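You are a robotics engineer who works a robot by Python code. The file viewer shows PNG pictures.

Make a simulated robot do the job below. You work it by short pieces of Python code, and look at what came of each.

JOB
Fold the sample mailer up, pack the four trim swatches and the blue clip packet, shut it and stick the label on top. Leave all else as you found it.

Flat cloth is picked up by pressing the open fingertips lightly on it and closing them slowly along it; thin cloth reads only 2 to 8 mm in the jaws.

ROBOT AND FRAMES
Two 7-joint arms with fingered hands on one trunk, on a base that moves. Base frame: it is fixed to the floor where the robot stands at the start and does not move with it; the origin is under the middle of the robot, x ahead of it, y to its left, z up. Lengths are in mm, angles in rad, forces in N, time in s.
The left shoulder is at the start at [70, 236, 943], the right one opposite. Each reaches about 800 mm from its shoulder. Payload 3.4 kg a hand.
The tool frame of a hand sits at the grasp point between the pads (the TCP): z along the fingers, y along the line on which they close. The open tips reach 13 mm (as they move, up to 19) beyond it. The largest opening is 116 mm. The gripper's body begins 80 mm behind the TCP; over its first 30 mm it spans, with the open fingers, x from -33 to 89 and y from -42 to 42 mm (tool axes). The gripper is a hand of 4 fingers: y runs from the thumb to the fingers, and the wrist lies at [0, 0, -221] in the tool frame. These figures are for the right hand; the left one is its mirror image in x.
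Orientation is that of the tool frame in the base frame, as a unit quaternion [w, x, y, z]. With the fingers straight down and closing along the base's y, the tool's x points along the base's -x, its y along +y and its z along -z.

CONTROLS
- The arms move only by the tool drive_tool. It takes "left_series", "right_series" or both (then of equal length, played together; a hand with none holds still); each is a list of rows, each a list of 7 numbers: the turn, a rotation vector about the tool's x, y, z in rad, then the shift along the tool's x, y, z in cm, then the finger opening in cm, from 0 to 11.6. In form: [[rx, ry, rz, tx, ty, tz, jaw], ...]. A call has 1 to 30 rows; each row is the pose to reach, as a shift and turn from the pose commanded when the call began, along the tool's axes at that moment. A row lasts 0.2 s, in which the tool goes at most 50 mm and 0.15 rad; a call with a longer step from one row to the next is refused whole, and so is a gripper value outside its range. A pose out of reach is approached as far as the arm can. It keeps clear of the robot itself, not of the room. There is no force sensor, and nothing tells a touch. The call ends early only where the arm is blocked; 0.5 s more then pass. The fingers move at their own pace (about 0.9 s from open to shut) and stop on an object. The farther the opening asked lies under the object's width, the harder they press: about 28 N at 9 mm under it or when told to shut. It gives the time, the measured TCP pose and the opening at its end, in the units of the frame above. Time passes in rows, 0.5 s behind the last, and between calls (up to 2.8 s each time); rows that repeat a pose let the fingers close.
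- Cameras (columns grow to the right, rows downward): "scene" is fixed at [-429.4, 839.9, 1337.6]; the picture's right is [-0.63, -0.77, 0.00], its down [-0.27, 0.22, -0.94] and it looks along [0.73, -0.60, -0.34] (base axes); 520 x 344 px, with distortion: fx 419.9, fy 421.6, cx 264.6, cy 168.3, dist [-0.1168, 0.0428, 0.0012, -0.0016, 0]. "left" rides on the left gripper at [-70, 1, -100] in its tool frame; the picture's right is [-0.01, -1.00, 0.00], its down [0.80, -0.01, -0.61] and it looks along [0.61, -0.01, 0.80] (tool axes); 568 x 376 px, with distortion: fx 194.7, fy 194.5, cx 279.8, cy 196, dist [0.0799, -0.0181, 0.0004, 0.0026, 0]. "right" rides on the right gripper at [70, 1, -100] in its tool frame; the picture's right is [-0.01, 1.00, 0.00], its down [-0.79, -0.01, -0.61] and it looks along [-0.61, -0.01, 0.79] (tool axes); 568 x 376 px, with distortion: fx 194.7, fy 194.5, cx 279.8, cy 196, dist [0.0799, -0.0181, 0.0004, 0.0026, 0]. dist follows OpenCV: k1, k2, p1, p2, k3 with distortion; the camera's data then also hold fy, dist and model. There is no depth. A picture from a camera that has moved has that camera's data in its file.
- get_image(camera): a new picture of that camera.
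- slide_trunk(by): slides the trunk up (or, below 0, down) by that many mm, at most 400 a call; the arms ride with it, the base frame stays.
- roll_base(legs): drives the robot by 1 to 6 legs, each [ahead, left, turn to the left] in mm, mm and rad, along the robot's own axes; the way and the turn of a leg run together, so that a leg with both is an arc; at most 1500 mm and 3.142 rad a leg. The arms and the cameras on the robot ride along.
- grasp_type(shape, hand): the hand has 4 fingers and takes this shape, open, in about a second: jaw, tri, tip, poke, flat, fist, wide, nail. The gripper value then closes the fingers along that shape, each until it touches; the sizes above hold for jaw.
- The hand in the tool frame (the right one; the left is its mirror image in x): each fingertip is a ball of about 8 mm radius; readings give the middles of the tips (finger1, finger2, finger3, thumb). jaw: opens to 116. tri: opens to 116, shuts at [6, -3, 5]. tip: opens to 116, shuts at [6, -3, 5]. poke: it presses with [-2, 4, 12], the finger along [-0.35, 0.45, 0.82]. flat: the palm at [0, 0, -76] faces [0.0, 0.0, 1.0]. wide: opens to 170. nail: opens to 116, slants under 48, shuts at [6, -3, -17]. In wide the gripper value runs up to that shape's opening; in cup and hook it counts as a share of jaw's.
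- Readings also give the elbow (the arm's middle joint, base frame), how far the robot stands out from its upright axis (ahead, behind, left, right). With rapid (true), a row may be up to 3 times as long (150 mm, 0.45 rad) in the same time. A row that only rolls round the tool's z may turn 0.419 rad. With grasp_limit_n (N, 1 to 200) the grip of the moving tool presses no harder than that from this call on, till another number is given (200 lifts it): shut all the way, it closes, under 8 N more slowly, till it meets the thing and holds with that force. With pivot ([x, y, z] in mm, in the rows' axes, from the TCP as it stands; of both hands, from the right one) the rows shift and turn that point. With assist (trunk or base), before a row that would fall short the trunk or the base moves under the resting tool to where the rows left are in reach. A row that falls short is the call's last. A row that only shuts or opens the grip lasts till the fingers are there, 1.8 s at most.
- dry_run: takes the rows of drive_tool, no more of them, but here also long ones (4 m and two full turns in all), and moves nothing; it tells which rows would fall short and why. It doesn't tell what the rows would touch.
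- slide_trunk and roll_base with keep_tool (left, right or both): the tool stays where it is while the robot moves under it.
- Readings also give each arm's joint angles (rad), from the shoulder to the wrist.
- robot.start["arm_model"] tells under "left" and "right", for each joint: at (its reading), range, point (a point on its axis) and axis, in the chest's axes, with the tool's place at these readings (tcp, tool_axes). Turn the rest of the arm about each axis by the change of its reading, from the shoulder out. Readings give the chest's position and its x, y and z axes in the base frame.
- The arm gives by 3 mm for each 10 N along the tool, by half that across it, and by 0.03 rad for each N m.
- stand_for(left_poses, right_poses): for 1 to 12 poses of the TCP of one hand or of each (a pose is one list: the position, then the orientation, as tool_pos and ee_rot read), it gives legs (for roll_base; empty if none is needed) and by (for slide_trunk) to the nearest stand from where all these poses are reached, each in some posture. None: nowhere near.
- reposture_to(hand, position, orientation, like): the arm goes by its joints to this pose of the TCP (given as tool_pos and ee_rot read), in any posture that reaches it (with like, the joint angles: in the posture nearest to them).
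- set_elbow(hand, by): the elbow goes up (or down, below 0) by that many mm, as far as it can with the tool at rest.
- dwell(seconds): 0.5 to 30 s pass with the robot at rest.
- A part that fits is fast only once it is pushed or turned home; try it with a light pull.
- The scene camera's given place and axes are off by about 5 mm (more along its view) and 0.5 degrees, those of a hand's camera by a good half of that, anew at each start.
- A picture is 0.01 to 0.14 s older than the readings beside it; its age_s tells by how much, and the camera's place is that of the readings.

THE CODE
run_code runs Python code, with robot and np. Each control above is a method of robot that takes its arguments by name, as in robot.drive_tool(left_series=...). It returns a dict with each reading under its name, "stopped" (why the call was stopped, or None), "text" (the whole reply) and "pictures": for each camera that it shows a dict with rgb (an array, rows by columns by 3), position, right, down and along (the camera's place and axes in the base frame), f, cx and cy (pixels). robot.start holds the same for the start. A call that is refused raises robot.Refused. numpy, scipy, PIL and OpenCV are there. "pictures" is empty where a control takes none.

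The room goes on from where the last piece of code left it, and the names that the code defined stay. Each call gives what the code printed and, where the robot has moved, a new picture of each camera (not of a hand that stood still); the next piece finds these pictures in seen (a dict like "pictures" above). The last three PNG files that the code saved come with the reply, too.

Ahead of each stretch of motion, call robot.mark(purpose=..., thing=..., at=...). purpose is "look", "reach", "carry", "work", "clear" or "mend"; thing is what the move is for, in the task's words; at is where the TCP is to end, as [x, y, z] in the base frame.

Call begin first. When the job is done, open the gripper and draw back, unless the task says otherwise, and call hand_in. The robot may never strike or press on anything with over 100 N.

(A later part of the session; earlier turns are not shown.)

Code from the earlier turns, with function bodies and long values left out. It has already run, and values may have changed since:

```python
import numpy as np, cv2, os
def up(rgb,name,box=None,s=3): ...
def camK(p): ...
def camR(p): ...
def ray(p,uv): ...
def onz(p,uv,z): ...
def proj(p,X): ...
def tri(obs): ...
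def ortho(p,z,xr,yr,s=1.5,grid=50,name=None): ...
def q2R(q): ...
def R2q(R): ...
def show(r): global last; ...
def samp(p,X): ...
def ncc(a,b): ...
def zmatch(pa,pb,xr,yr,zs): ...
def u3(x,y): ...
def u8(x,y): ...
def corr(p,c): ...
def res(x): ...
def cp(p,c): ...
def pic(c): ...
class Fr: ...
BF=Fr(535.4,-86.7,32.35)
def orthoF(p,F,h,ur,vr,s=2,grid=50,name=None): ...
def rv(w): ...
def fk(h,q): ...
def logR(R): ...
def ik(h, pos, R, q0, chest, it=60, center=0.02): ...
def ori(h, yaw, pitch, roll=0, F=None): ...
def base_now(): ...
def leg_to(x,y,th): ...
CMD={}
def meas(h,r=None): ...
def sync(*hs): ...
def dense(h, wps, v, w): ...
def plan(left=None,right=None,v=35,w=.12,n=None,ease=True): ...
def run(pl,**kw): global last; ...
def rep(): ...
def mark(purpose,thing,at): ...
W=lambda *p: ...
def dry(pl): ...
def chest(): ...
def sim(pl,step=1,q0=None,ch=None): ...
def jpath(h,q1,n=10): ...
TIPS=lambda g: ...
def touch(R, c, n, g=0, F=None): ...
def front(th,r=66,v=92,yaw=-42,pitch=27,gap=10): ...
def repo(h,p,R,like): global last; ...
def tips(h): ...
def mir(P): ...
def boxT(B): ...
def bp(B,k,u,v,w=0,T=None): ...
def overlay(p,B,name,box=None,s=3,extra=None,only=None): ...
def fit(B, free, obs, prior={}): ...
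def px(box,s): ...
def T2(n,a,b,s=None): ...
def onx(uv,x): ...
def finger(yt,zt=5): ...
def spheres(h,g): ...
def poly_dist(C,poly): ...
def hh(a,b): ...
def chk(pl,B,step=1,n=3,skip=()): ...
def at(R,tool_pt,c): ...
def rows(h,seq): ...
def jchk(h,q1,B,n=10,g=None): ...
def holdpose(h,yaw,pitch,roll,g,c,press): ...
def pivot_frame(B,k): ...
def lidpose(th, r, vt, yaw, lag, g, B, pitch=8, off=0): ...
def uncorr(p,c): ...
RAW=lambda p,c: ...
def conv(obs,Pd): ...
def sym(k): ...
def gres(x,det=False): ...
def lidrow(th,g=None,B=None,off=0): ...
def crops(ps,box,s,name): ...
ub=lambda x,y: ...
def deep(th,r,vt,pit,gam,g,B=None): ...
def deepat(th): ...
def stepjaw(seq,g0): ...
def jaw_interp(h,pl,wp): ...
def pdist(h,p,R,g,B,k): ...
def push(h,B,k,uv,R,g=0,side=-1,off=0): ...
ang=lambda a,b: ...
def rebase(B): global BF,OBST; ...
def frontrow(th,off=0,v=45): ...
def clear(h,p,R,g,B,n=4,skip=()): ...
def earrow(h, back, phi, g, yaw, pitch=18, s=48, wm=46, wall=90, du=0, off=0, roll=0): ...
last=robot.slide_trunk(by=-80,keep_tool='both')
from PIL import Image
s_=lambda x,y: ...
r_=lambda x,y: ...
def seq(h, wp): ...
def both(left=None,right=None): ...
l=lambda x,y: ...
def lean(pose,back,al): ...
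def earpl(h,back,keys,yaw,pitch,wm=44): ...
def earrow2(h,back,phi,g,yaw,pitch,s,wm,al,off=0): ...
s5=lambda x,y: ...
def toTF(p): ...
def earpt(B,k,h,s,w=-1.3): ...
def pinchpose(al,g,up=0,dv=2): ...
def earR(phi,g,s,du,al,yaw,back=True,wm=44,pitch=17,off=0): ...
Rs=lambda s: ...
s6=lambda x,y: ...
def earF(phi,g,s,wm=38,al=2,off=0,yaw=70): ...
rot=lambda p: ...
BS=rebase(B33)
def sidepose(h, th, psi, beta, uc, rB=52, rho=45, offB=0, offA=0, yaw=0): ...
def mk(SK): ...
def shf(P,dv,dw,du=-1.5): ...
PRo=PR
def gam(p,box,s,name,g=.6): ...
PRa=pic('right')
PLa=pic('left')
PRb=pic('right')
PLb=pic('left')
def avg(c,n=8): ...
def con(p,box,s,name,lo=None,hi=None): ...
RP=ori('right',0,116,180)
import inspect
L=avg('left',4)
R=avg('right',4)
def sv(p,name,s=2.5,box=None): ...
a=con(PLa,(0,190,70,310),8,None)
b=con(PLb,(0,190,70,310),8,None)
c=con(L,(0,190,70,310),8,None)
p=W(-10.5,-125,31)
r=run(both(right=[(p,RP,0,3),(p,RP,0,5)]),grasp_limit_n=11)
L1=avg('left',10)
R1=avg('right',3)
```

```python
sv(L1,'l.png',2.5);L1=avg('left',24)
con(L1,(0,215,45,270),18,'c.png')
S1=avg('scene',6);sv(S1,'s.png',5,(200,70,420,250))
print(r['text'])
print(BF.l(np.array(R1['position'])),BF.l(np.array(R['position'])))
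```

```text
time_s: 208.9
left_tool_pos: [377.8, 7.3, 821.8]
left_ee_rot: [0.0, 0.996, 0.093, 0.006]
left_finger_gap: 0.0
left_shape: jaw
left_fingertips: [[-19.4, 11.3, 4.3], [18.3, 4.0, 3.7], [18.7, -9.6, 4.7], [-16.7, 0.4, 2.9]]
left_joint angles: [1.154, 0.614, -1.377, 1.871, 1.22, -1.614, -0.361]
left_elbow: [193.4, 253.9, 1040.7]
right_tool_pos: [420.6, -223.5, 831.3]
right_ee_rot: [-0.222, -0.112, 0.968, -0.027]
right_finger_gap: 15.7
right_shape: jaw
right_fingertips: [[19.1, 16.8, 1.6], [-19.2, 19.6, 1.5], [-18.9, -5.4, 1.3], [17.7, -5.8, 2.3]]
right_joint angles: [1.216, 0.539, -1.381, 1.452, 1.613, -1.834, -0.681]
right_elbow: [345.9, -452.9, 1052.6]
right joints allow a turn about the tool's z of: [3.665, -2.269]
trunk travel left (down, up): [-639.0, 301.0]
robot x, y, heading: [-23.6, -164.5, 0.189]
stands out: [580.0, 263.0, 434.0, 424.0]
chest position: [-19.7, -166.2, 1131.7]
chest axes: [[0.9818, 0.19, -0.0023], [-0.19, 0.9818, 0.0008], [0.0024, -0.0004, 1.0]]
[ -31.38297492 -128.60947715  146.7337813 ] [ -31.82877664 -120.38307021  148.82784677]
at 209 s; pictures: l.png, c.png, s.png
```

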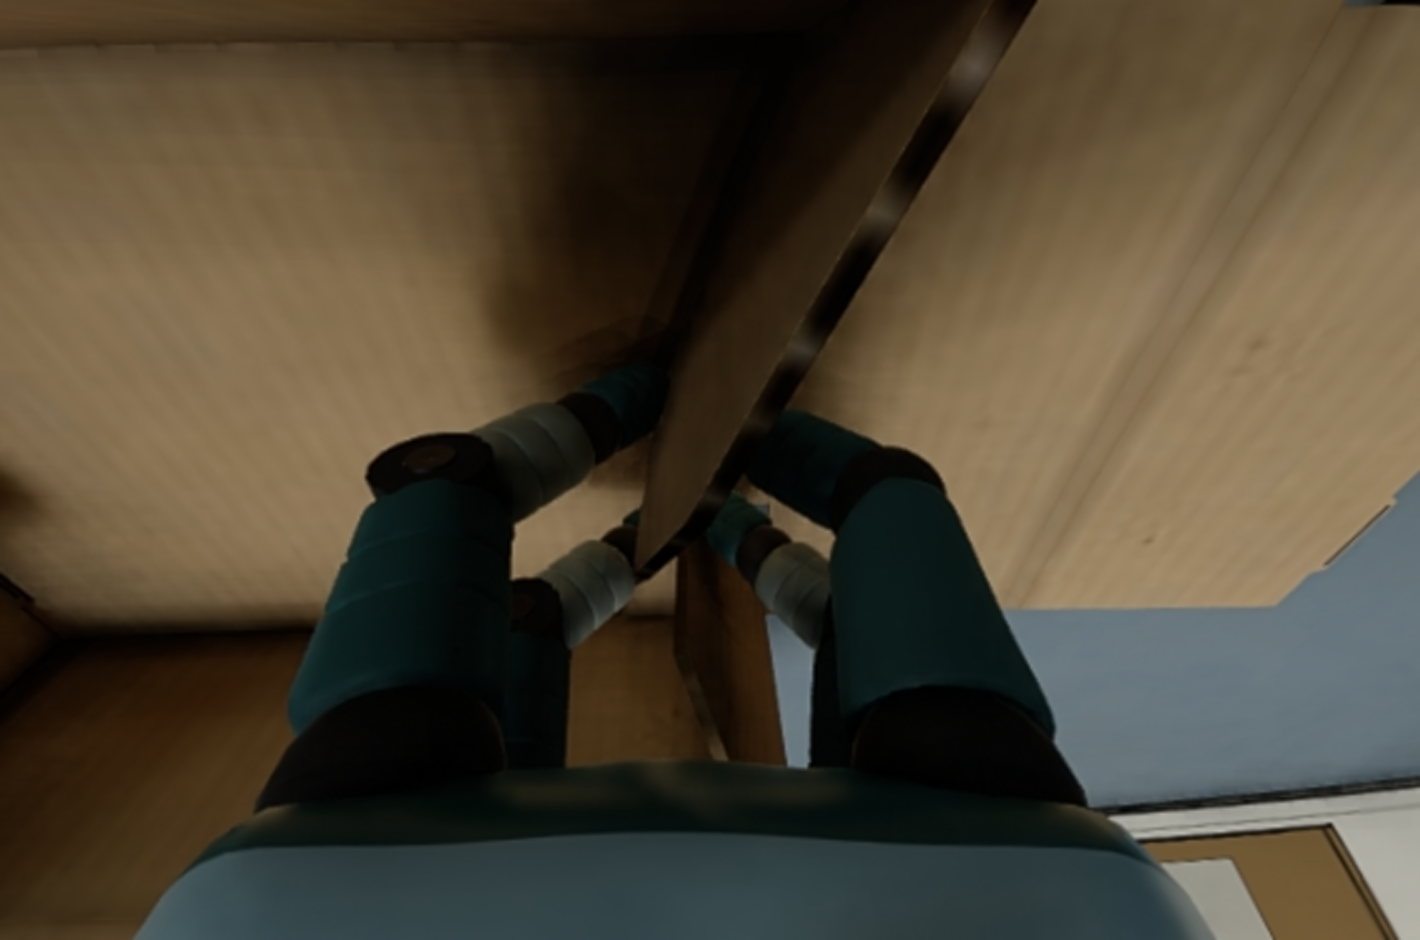

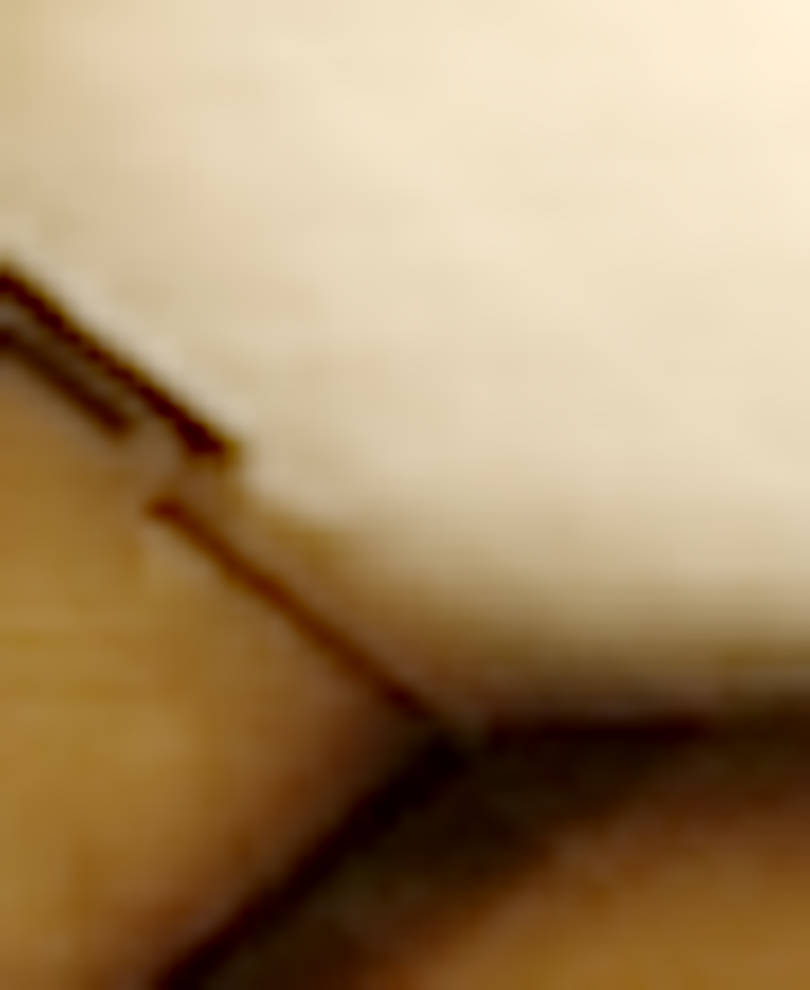

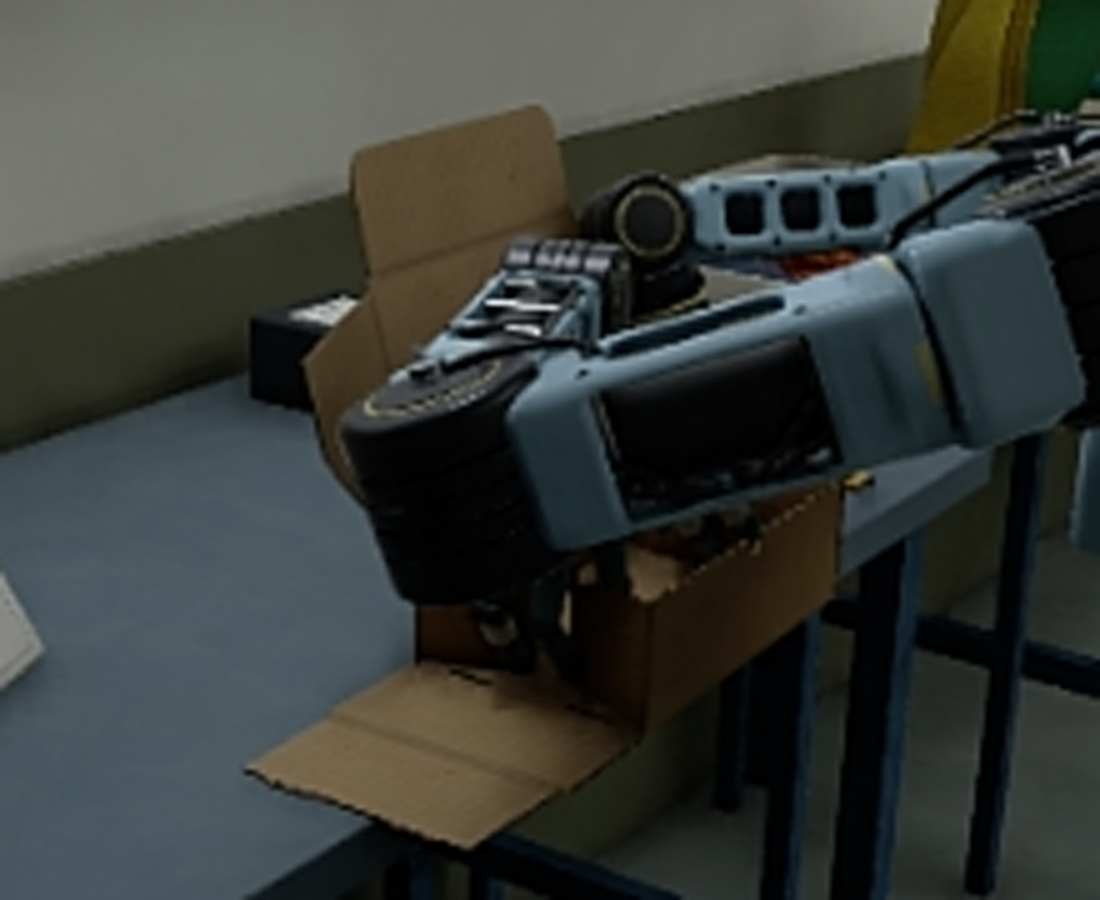

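```python
p=W(-10.5,-124,17)
mark('work','right inner wall of the mailer: press its top down so the tabs drop in',p)
r=run(both(right=[(p,RP,0,5),(p,RP,0,1)]))
print(tips('right'));print([l for l in r['text'].split('\n') if 'click' in l.lower() or 'sound' in l.lower()])
L2=avg('left',24);R2=avg('right',3)
con(L2,(0,215,45,270),18,'c.png');sv(R2,'r.png')
```

```text
t 210.5
left F [  1.2 105.9  18.8] err [0.2 1.5 2.3] rot [-0.002 -0.012  0.005] gap 0.0 q [ 1.15  0.62 -1.38  1.87  1.22 -1.61 -0.37] elb [-124.  387.  239.]
right F [ -10.7 -129.9   22.4] err [-0.2 -5.9  5.4] rot [-0.003 -0.005  0.003] gap 12.5 q [ 1.2   0.53 -1.38  1.43  1.6  -1.82 -0.7 ] elb [-137. -338.  245.]
[[ -28.7 -114.9   29. ]
 [   5.5 -112.    13.3]
 [   5.8 -133.6   12.4]
 [ -29.5 -134.6   29.7]]
[]
at 210 s; pictures: scene, right, c.png, r.png
```

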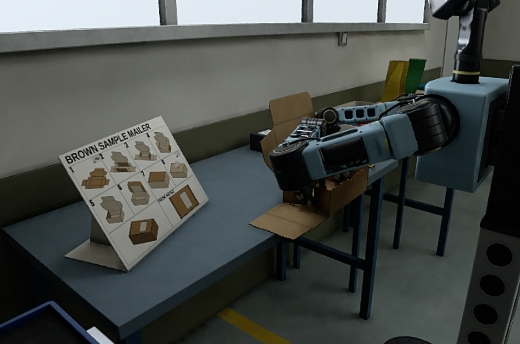

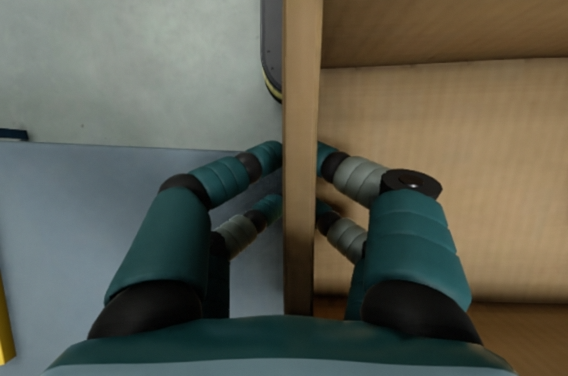

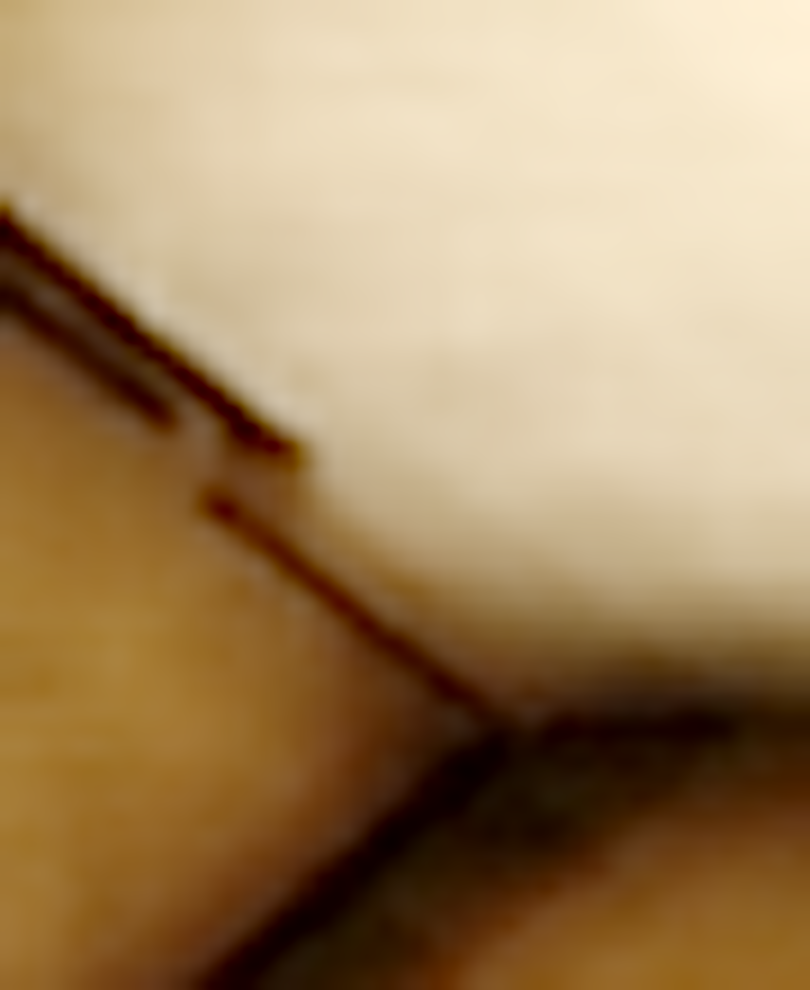

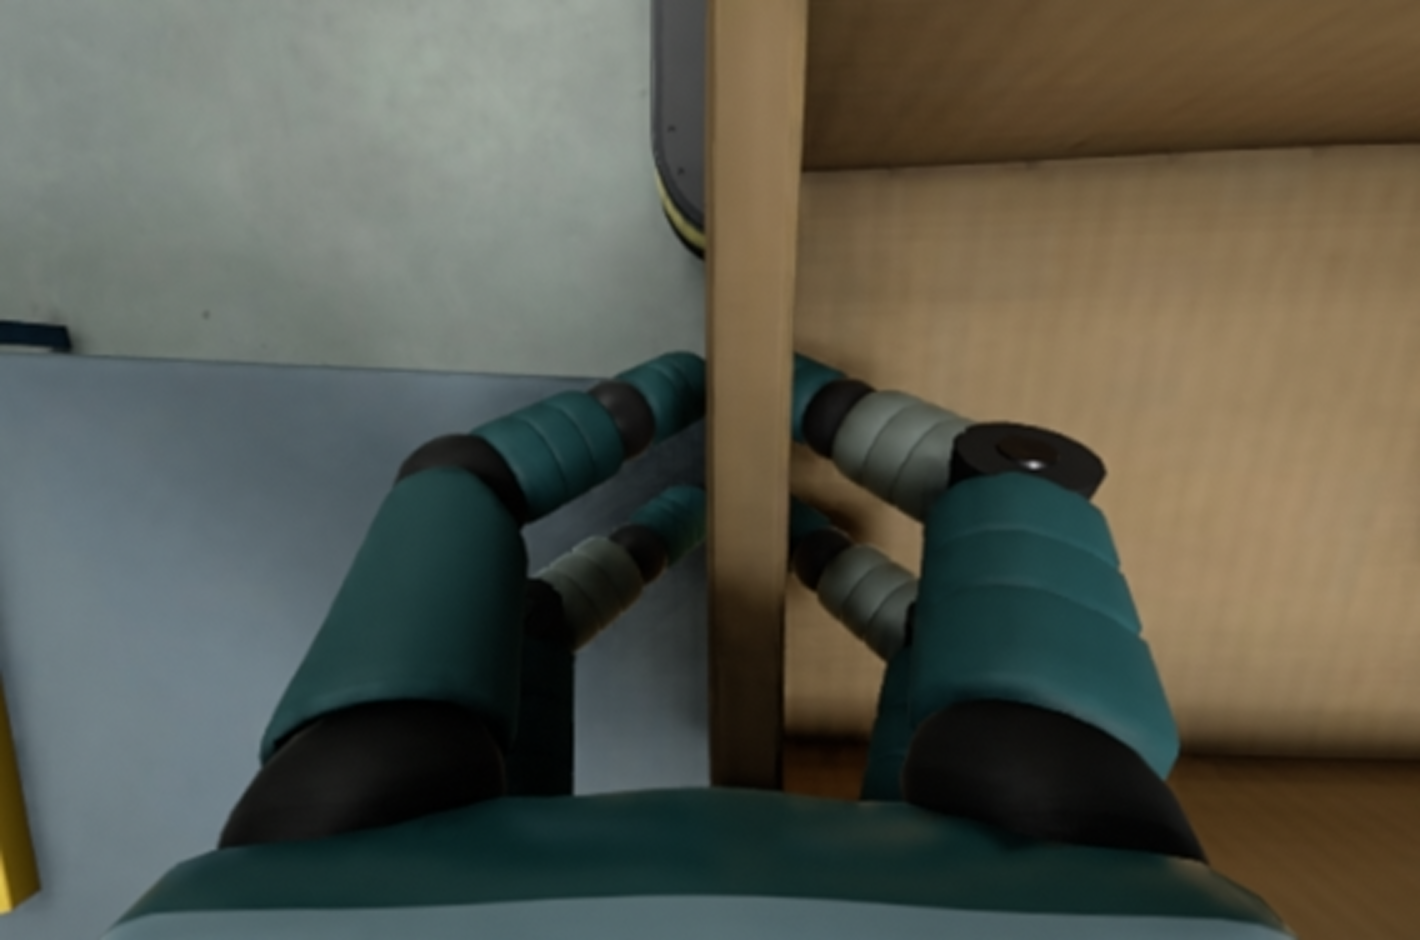

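```python
RP2=ori('right',0,129,180)
p0,R0=CMD['right']
# pivot: lower tips
tl=np.array([-19,0,1.5])
pm,Rm=meas('right');piv=pm+Rm@tl
print(BF.l(piv))
pv=BF.l(piv);pv[1]=-124;pv[2]=16
p1=W(*pv)-RP2@tl;print(BF.l(p1))
pl=both(right=[(p1,RP2,0,4),(p1-[0,0,6],RP2,0,2)]);dry(pl)
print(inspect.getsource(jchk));jchk(pl)
```

```text
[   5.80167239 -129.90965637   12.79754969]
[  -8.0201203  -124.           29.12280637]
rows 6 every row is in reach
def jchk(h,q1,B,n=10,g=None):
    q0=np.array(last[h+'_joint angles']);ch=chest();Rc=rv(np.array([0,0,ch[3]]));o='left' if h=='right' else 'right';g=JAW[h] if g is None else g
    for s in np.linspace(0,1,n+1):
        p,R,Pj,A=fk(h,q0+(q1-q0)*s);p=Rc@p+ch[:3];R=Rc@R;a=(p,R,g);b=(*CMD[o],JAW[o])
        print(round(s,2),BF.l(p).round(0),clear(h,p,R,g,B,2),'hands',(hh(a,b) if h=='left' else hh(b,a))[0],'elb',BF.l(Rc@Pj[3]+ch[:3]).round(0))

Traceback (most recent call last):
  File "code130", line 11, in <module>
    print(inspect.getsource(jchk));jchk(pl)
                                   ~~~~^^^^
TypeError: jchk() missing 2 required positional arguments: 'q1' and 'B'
at 210 s; pictures: scene
```

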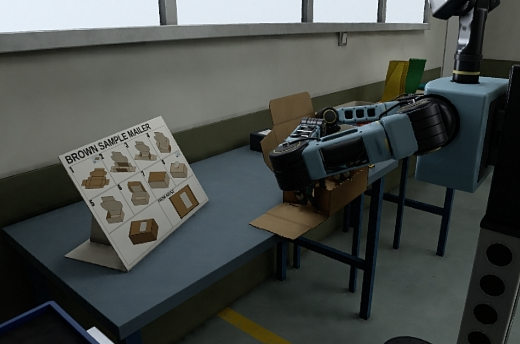

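```python
p2=p1-[0,0,3]
mark('work','right inner wall of the mailer: press its top down so the tabs drop in',p2)
r=run(both(right=[(p2,RP2,0,6),(p2,RP2,0,1)]))
print(tips('right'));print([l for l in r['text'].split('\n') if 'click' in l.lower() or 'sound' in l.lower() or 'hear' in l.lower()])
L3=avg('left',24);R3=avg('right',3)
con(L3,(0,215,45,270),18,'c.png');sv(R3,'r.png')
```

```text
t 212.3
left F [ -0.2 107.2  22.7] err [-1.2  2.7  6.2] rot [-0.003 -0.006  0.005] gap 0.0 q [ 1.16  0.61 -1.37  1.86  1.23 -1.62 -0.38] elb [-124.  385.  238.]
right F [  -7.3 -129.2   30.3] err [ 0.7 -5.2  4.2] rot [ 0.004 -0.057 -0.011] gap 11.6 q [ 1.33  0.43 -1.57  1.18  1.83 -1.86 -0.8 ] elb [-120. -306.  267.]
[[ -24.6 -112.2   38. ]
 [   7.3 -111.4   18.7]
 [   6.  -134.    16.3]
 [ -24.2 -133.8   38.3]]
[]
at 212 s; pictures: scene, right, left, c.png, r.png
```

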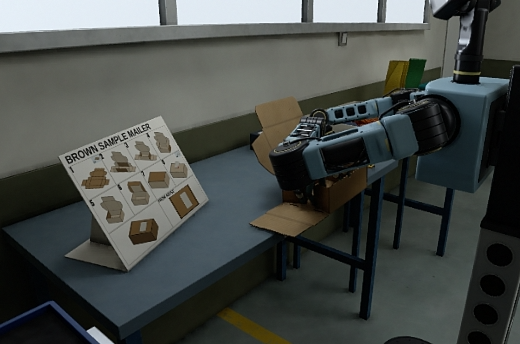

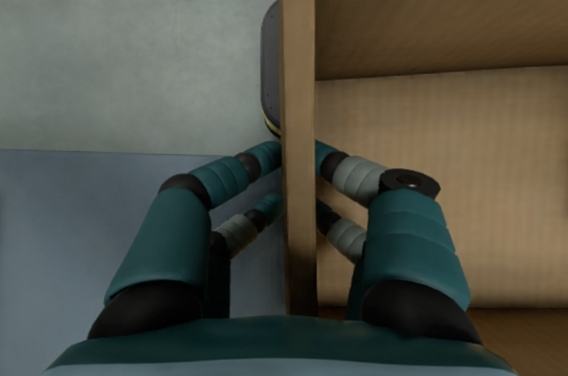

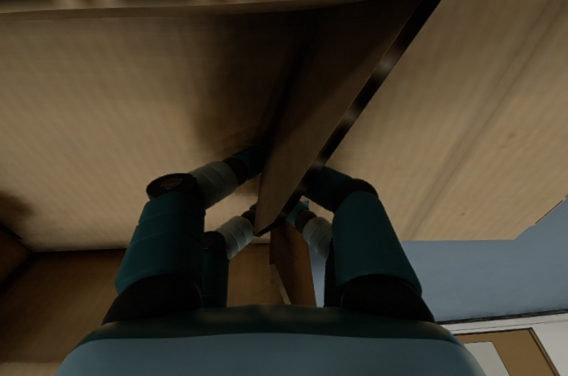

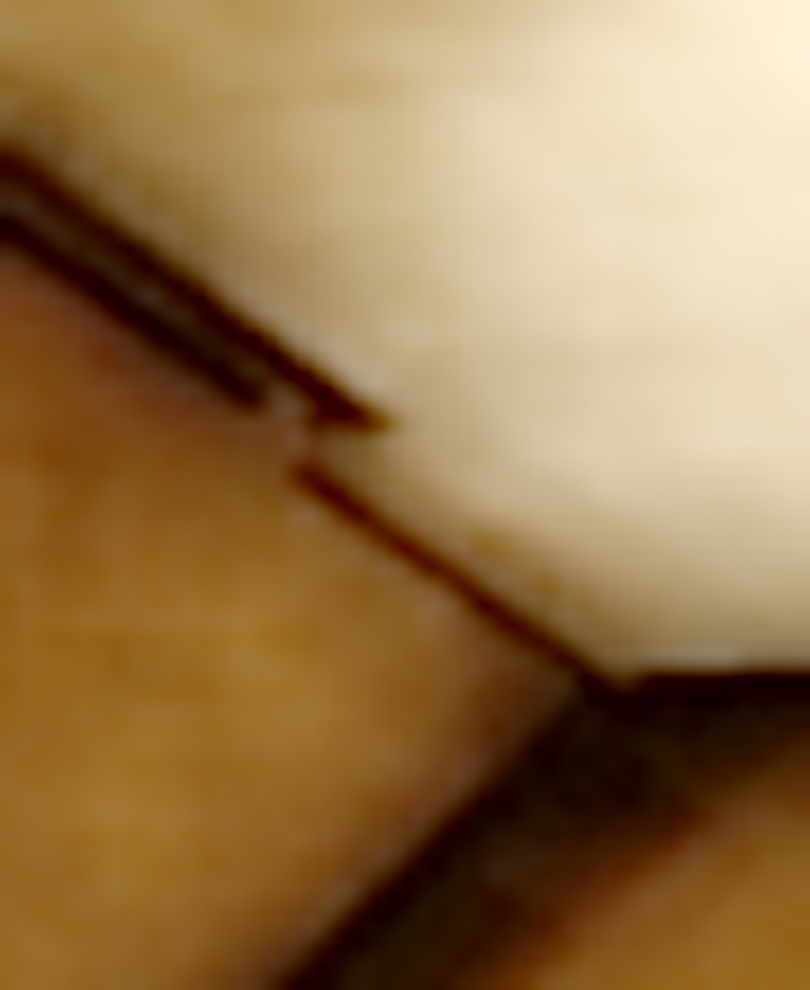

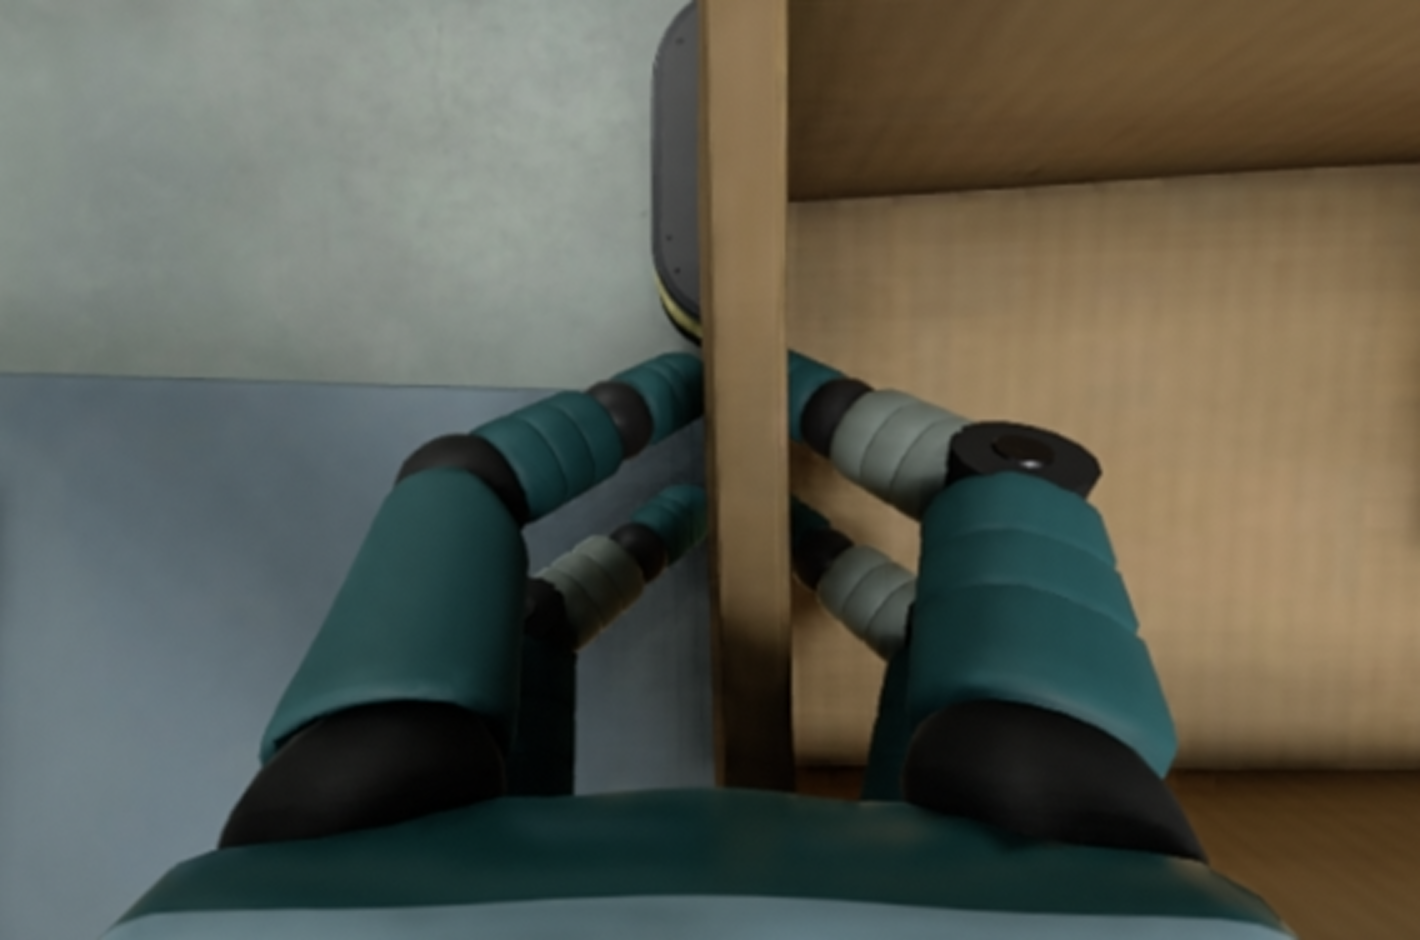

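```python
print(tips('left'));print(last['left_fingertips'],last['right_fingertips'])
S3=avg('scene',6);sv(S3,'s.png',6,(230,80,400,250))
con(L3,(0,0,568,376),2.5,'l.png')
con(L3,(0,200,110,376),6,'c.png')
```

```text
[[-20.   96.7  18.3]
 [ 17.9 102.3  19.1]
 [ 18.9 115.9  18.1]
 [-16.9 107.5  19.7]]
[[-19.4, 11.3, 4.3], [18.3, 4.0, 3.7], [18.7, -9.6, 4.7], [-16.7, 0.4, 2.9]] [[18.7, 16.8, 4.0], [-18.5, 17.9, 1.1], [-19.0, -4.8, 3.5], [18.4, -4.8, 3.3]]
at 212 s; pictures: s.png, l.png, c.png
```

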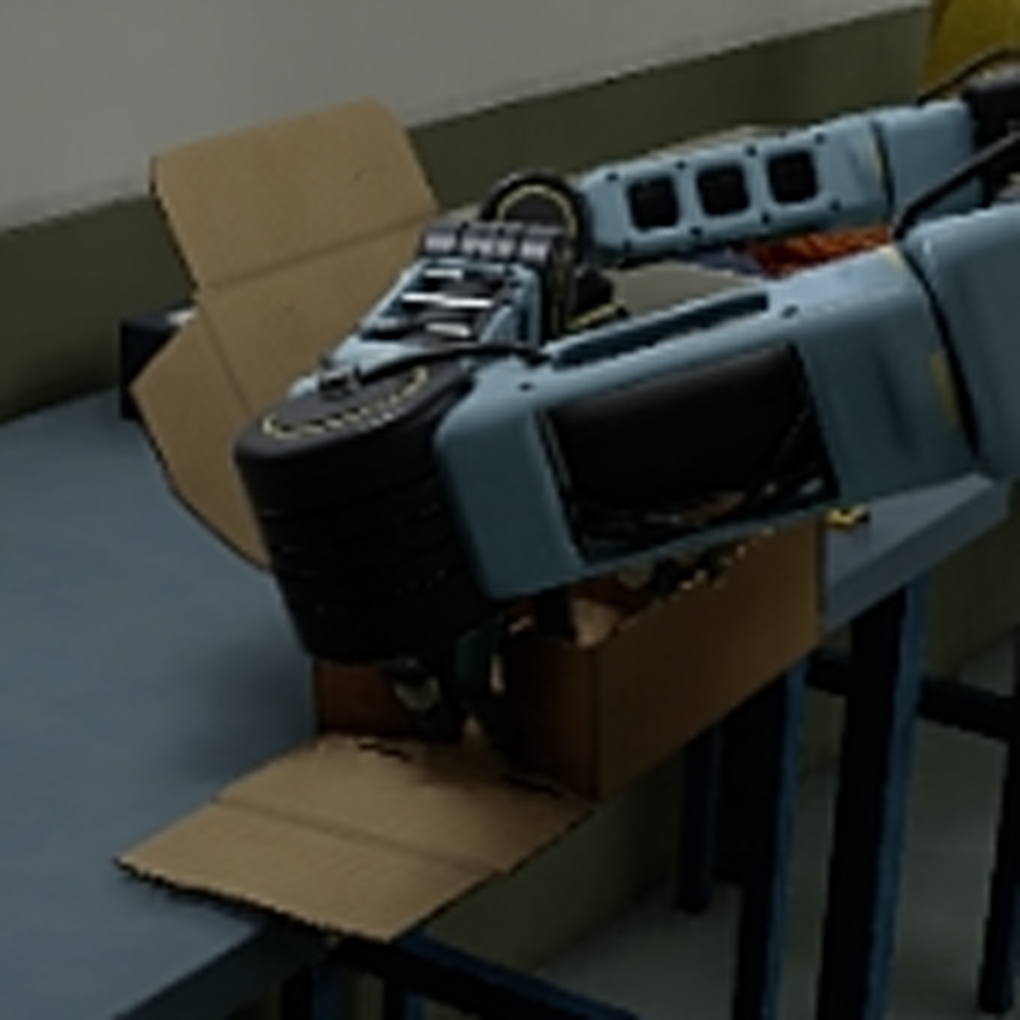

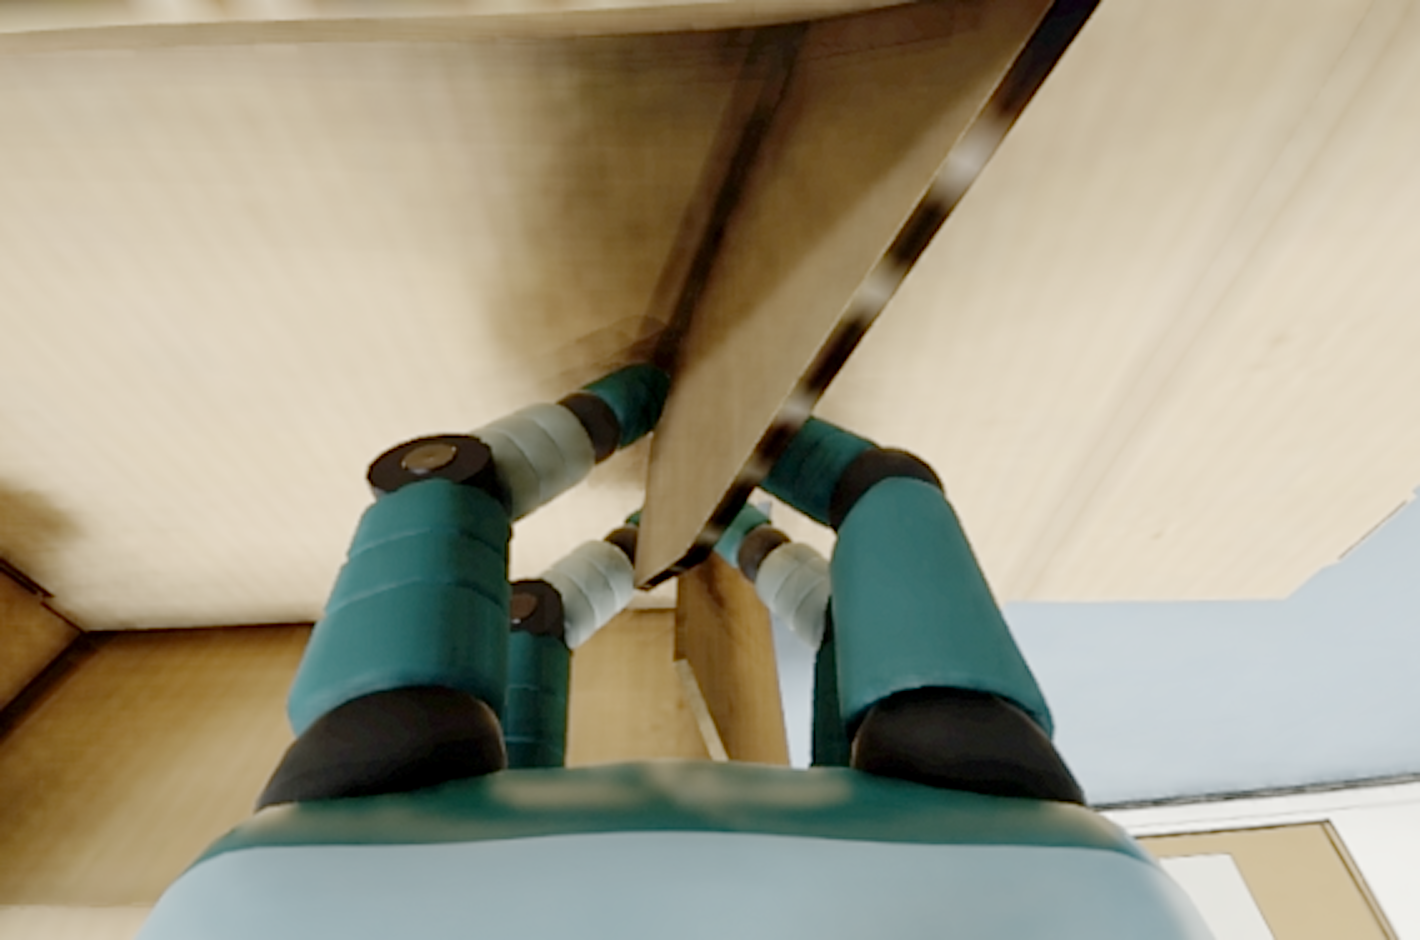

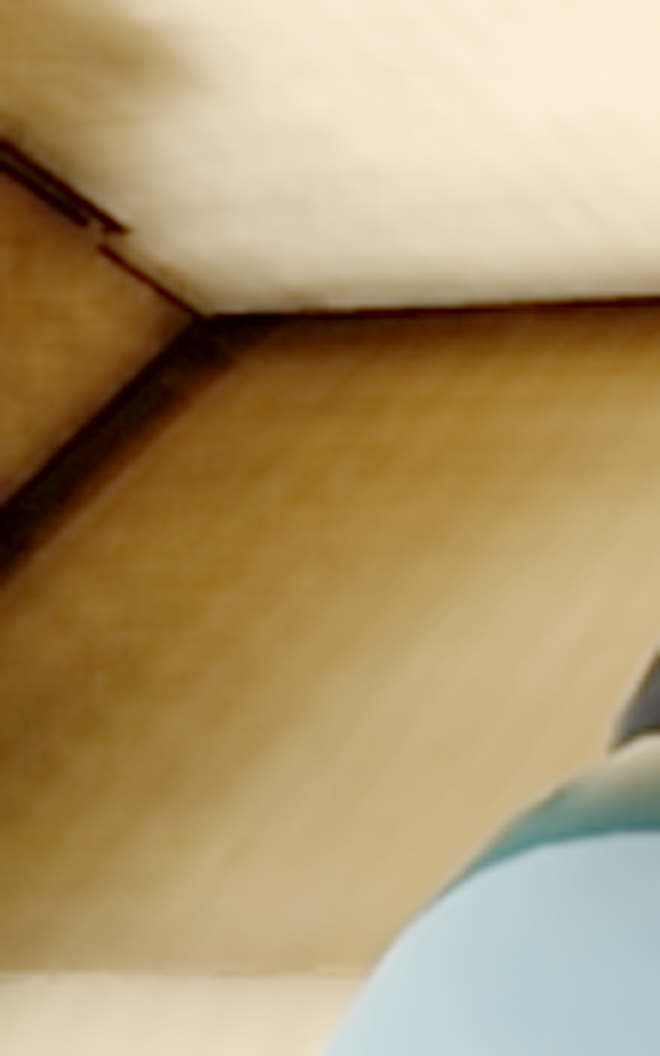

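```python
def toU8(p): q=dict(p);q['rgb']=np.clip(p['rgb'],0,255).astype(np.uint8);return q
sc=lambda x,y:np.array([(x+.5)/6-.5+230,(y+.5)/6-.5+80])
B0=dict(BS,x=-4,y=6,rz=-2,sideR=90,topR=70,inR=110,lid=-35,eFR=90,eBR=90)
obs=[(L3,('inL',76,302),r_(1288,598)),(L3,('inL',57,305),r_(1340,562)),(L3,('base',80.7,-122.5),r_(88,632)),(L3,('base',60,-122),r_(52,597)),
 (S3,('inL',76,302),sc(115,865)),(S3,('inL',-76,302),sc(387,942)),(S3,('sideL',-83,131),sc(597,803)),(S3,('sideL',83,131),sc(320,737)),(S3,('front',-82,-131),sc(822,638)),
 (S3,('front',-163,127),sc(597,648)),(S3,('lid',324,119),sc(195,290)),(S3,('dustL',293,194),sc(130,392))]
B40=fit(B0,['x','y','z','rx','ry','rz','sideL','front','back','lid','dustL'],obs,dict(z=5,dustL=5,back=5))
overlay(toU8(L3),B40,'l.png',s=2.5);overlay(toU8(S3),B40,'s.png',(230,80,400,250),6);overlay(toU8(R3),B40,'r.png',s=2.5)
```

```text
{'x': -1.0, 'y': 5.4, 'z': 8.6, 'rx': -0.6, 'ry': 2.6, 'rz': 0.3, 'sideL': 1.3, 'front': 90.9, 'back': 91.3, 'lid': -30.0, 'dustL': -0.9} res [0.6 0.4 3.4 1.5 1.2 0.2 0.9 1.  0.2 0.1 0.7 1. ]
at 212 s; pictures: l.png, s.png, r.png
```

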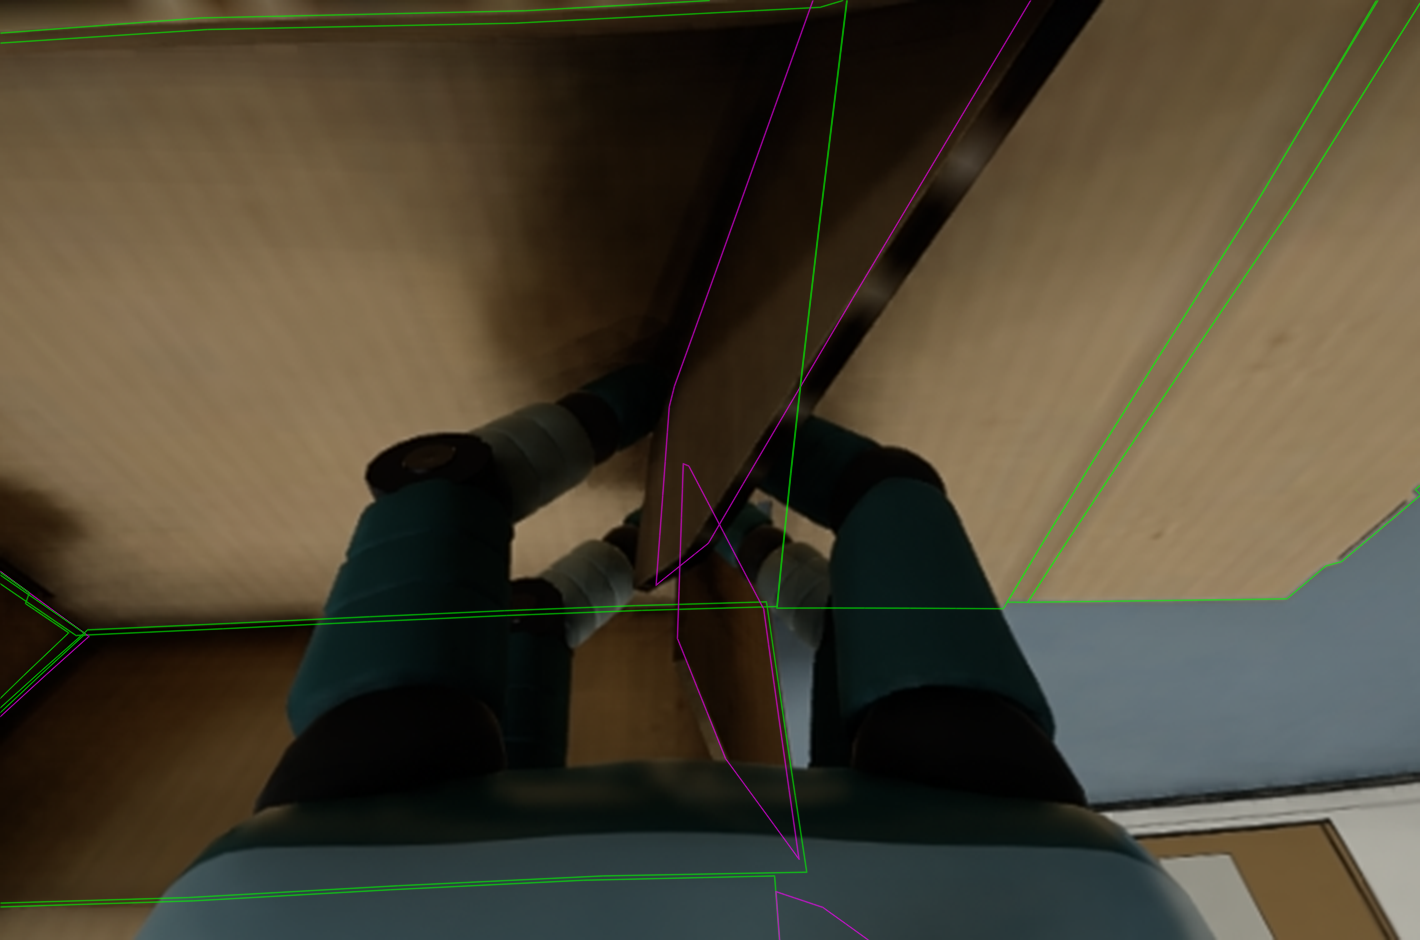

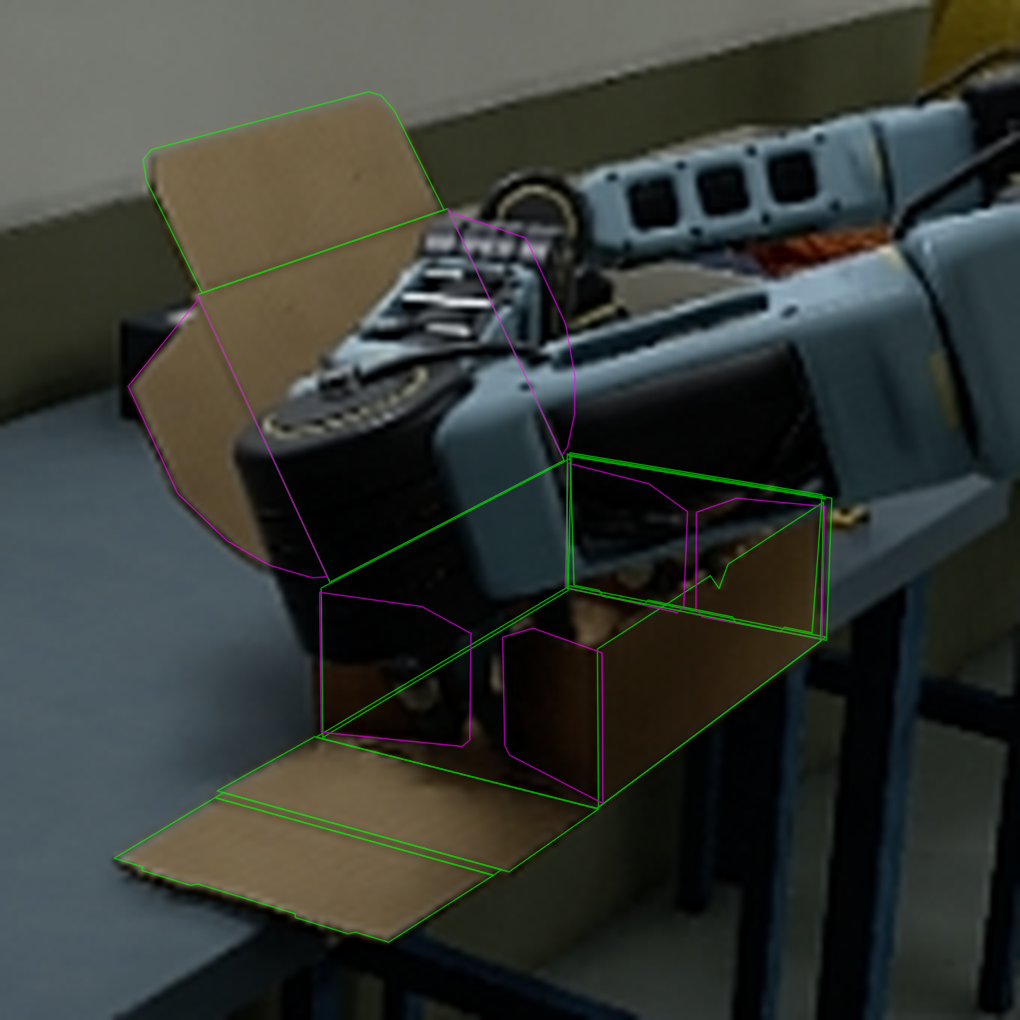

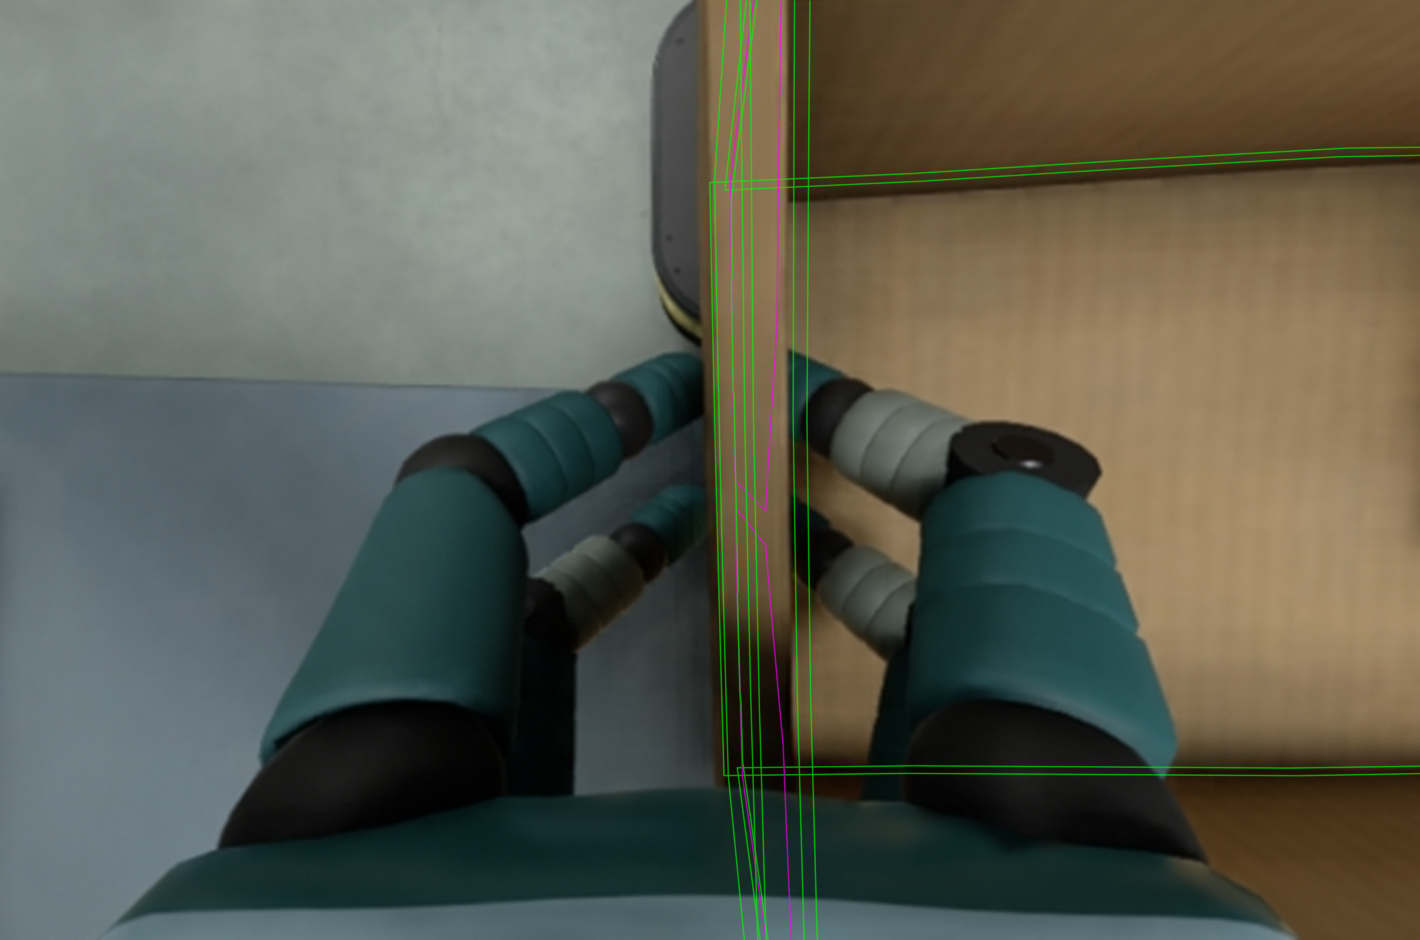

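```python
p3=p2-[0,0,7.5]
mark('work','right inner wall of the mailer: press its top down so the tabs drop in',p3)
r=run(both(right=[(p3,RP2,0,3),(p3,RP2,0,1)]))
print(tips('right'));print([l for l in r['text'].split('\n') if 'click' in l.lower() or 'sound' in l.lower() or 'hear' in l.lower()])
L4=avg('left',24);R4=avg('right',3)
con(L4,(0,215,45,270),18,'c.png');sv(R4,'r.png')
```

```text
t 213.3
left F [  0.1 104.8  20.5] err [-0.9  0.4  4. ] rot [ 0.    -0.012  0.005] gap 0.0 q [ 1.15  0.61 -1.38  1.86  1.22 -1.61 -0.37] elb [-127.  386.  237.]
right F [  -6.4 -129.5   26.8] err [ 1.7 -5.5  8.2] rot [ 0.016 -0.063 -0.02 ] gap 11.5 q [ 1.32  0.43 -1.56  1.18  1.82 -1.84 -0.81] elb [-119. -310.  269.]
[[ -23.6 -112.5   34.6]
 [   8.4 -111.7   15.5]
 [   6.7 -133.2   13. ]
 [ -23.4 -134.1   34.7]]
[]
at 213 s; pictures: scene, right, c.png, r.png
```

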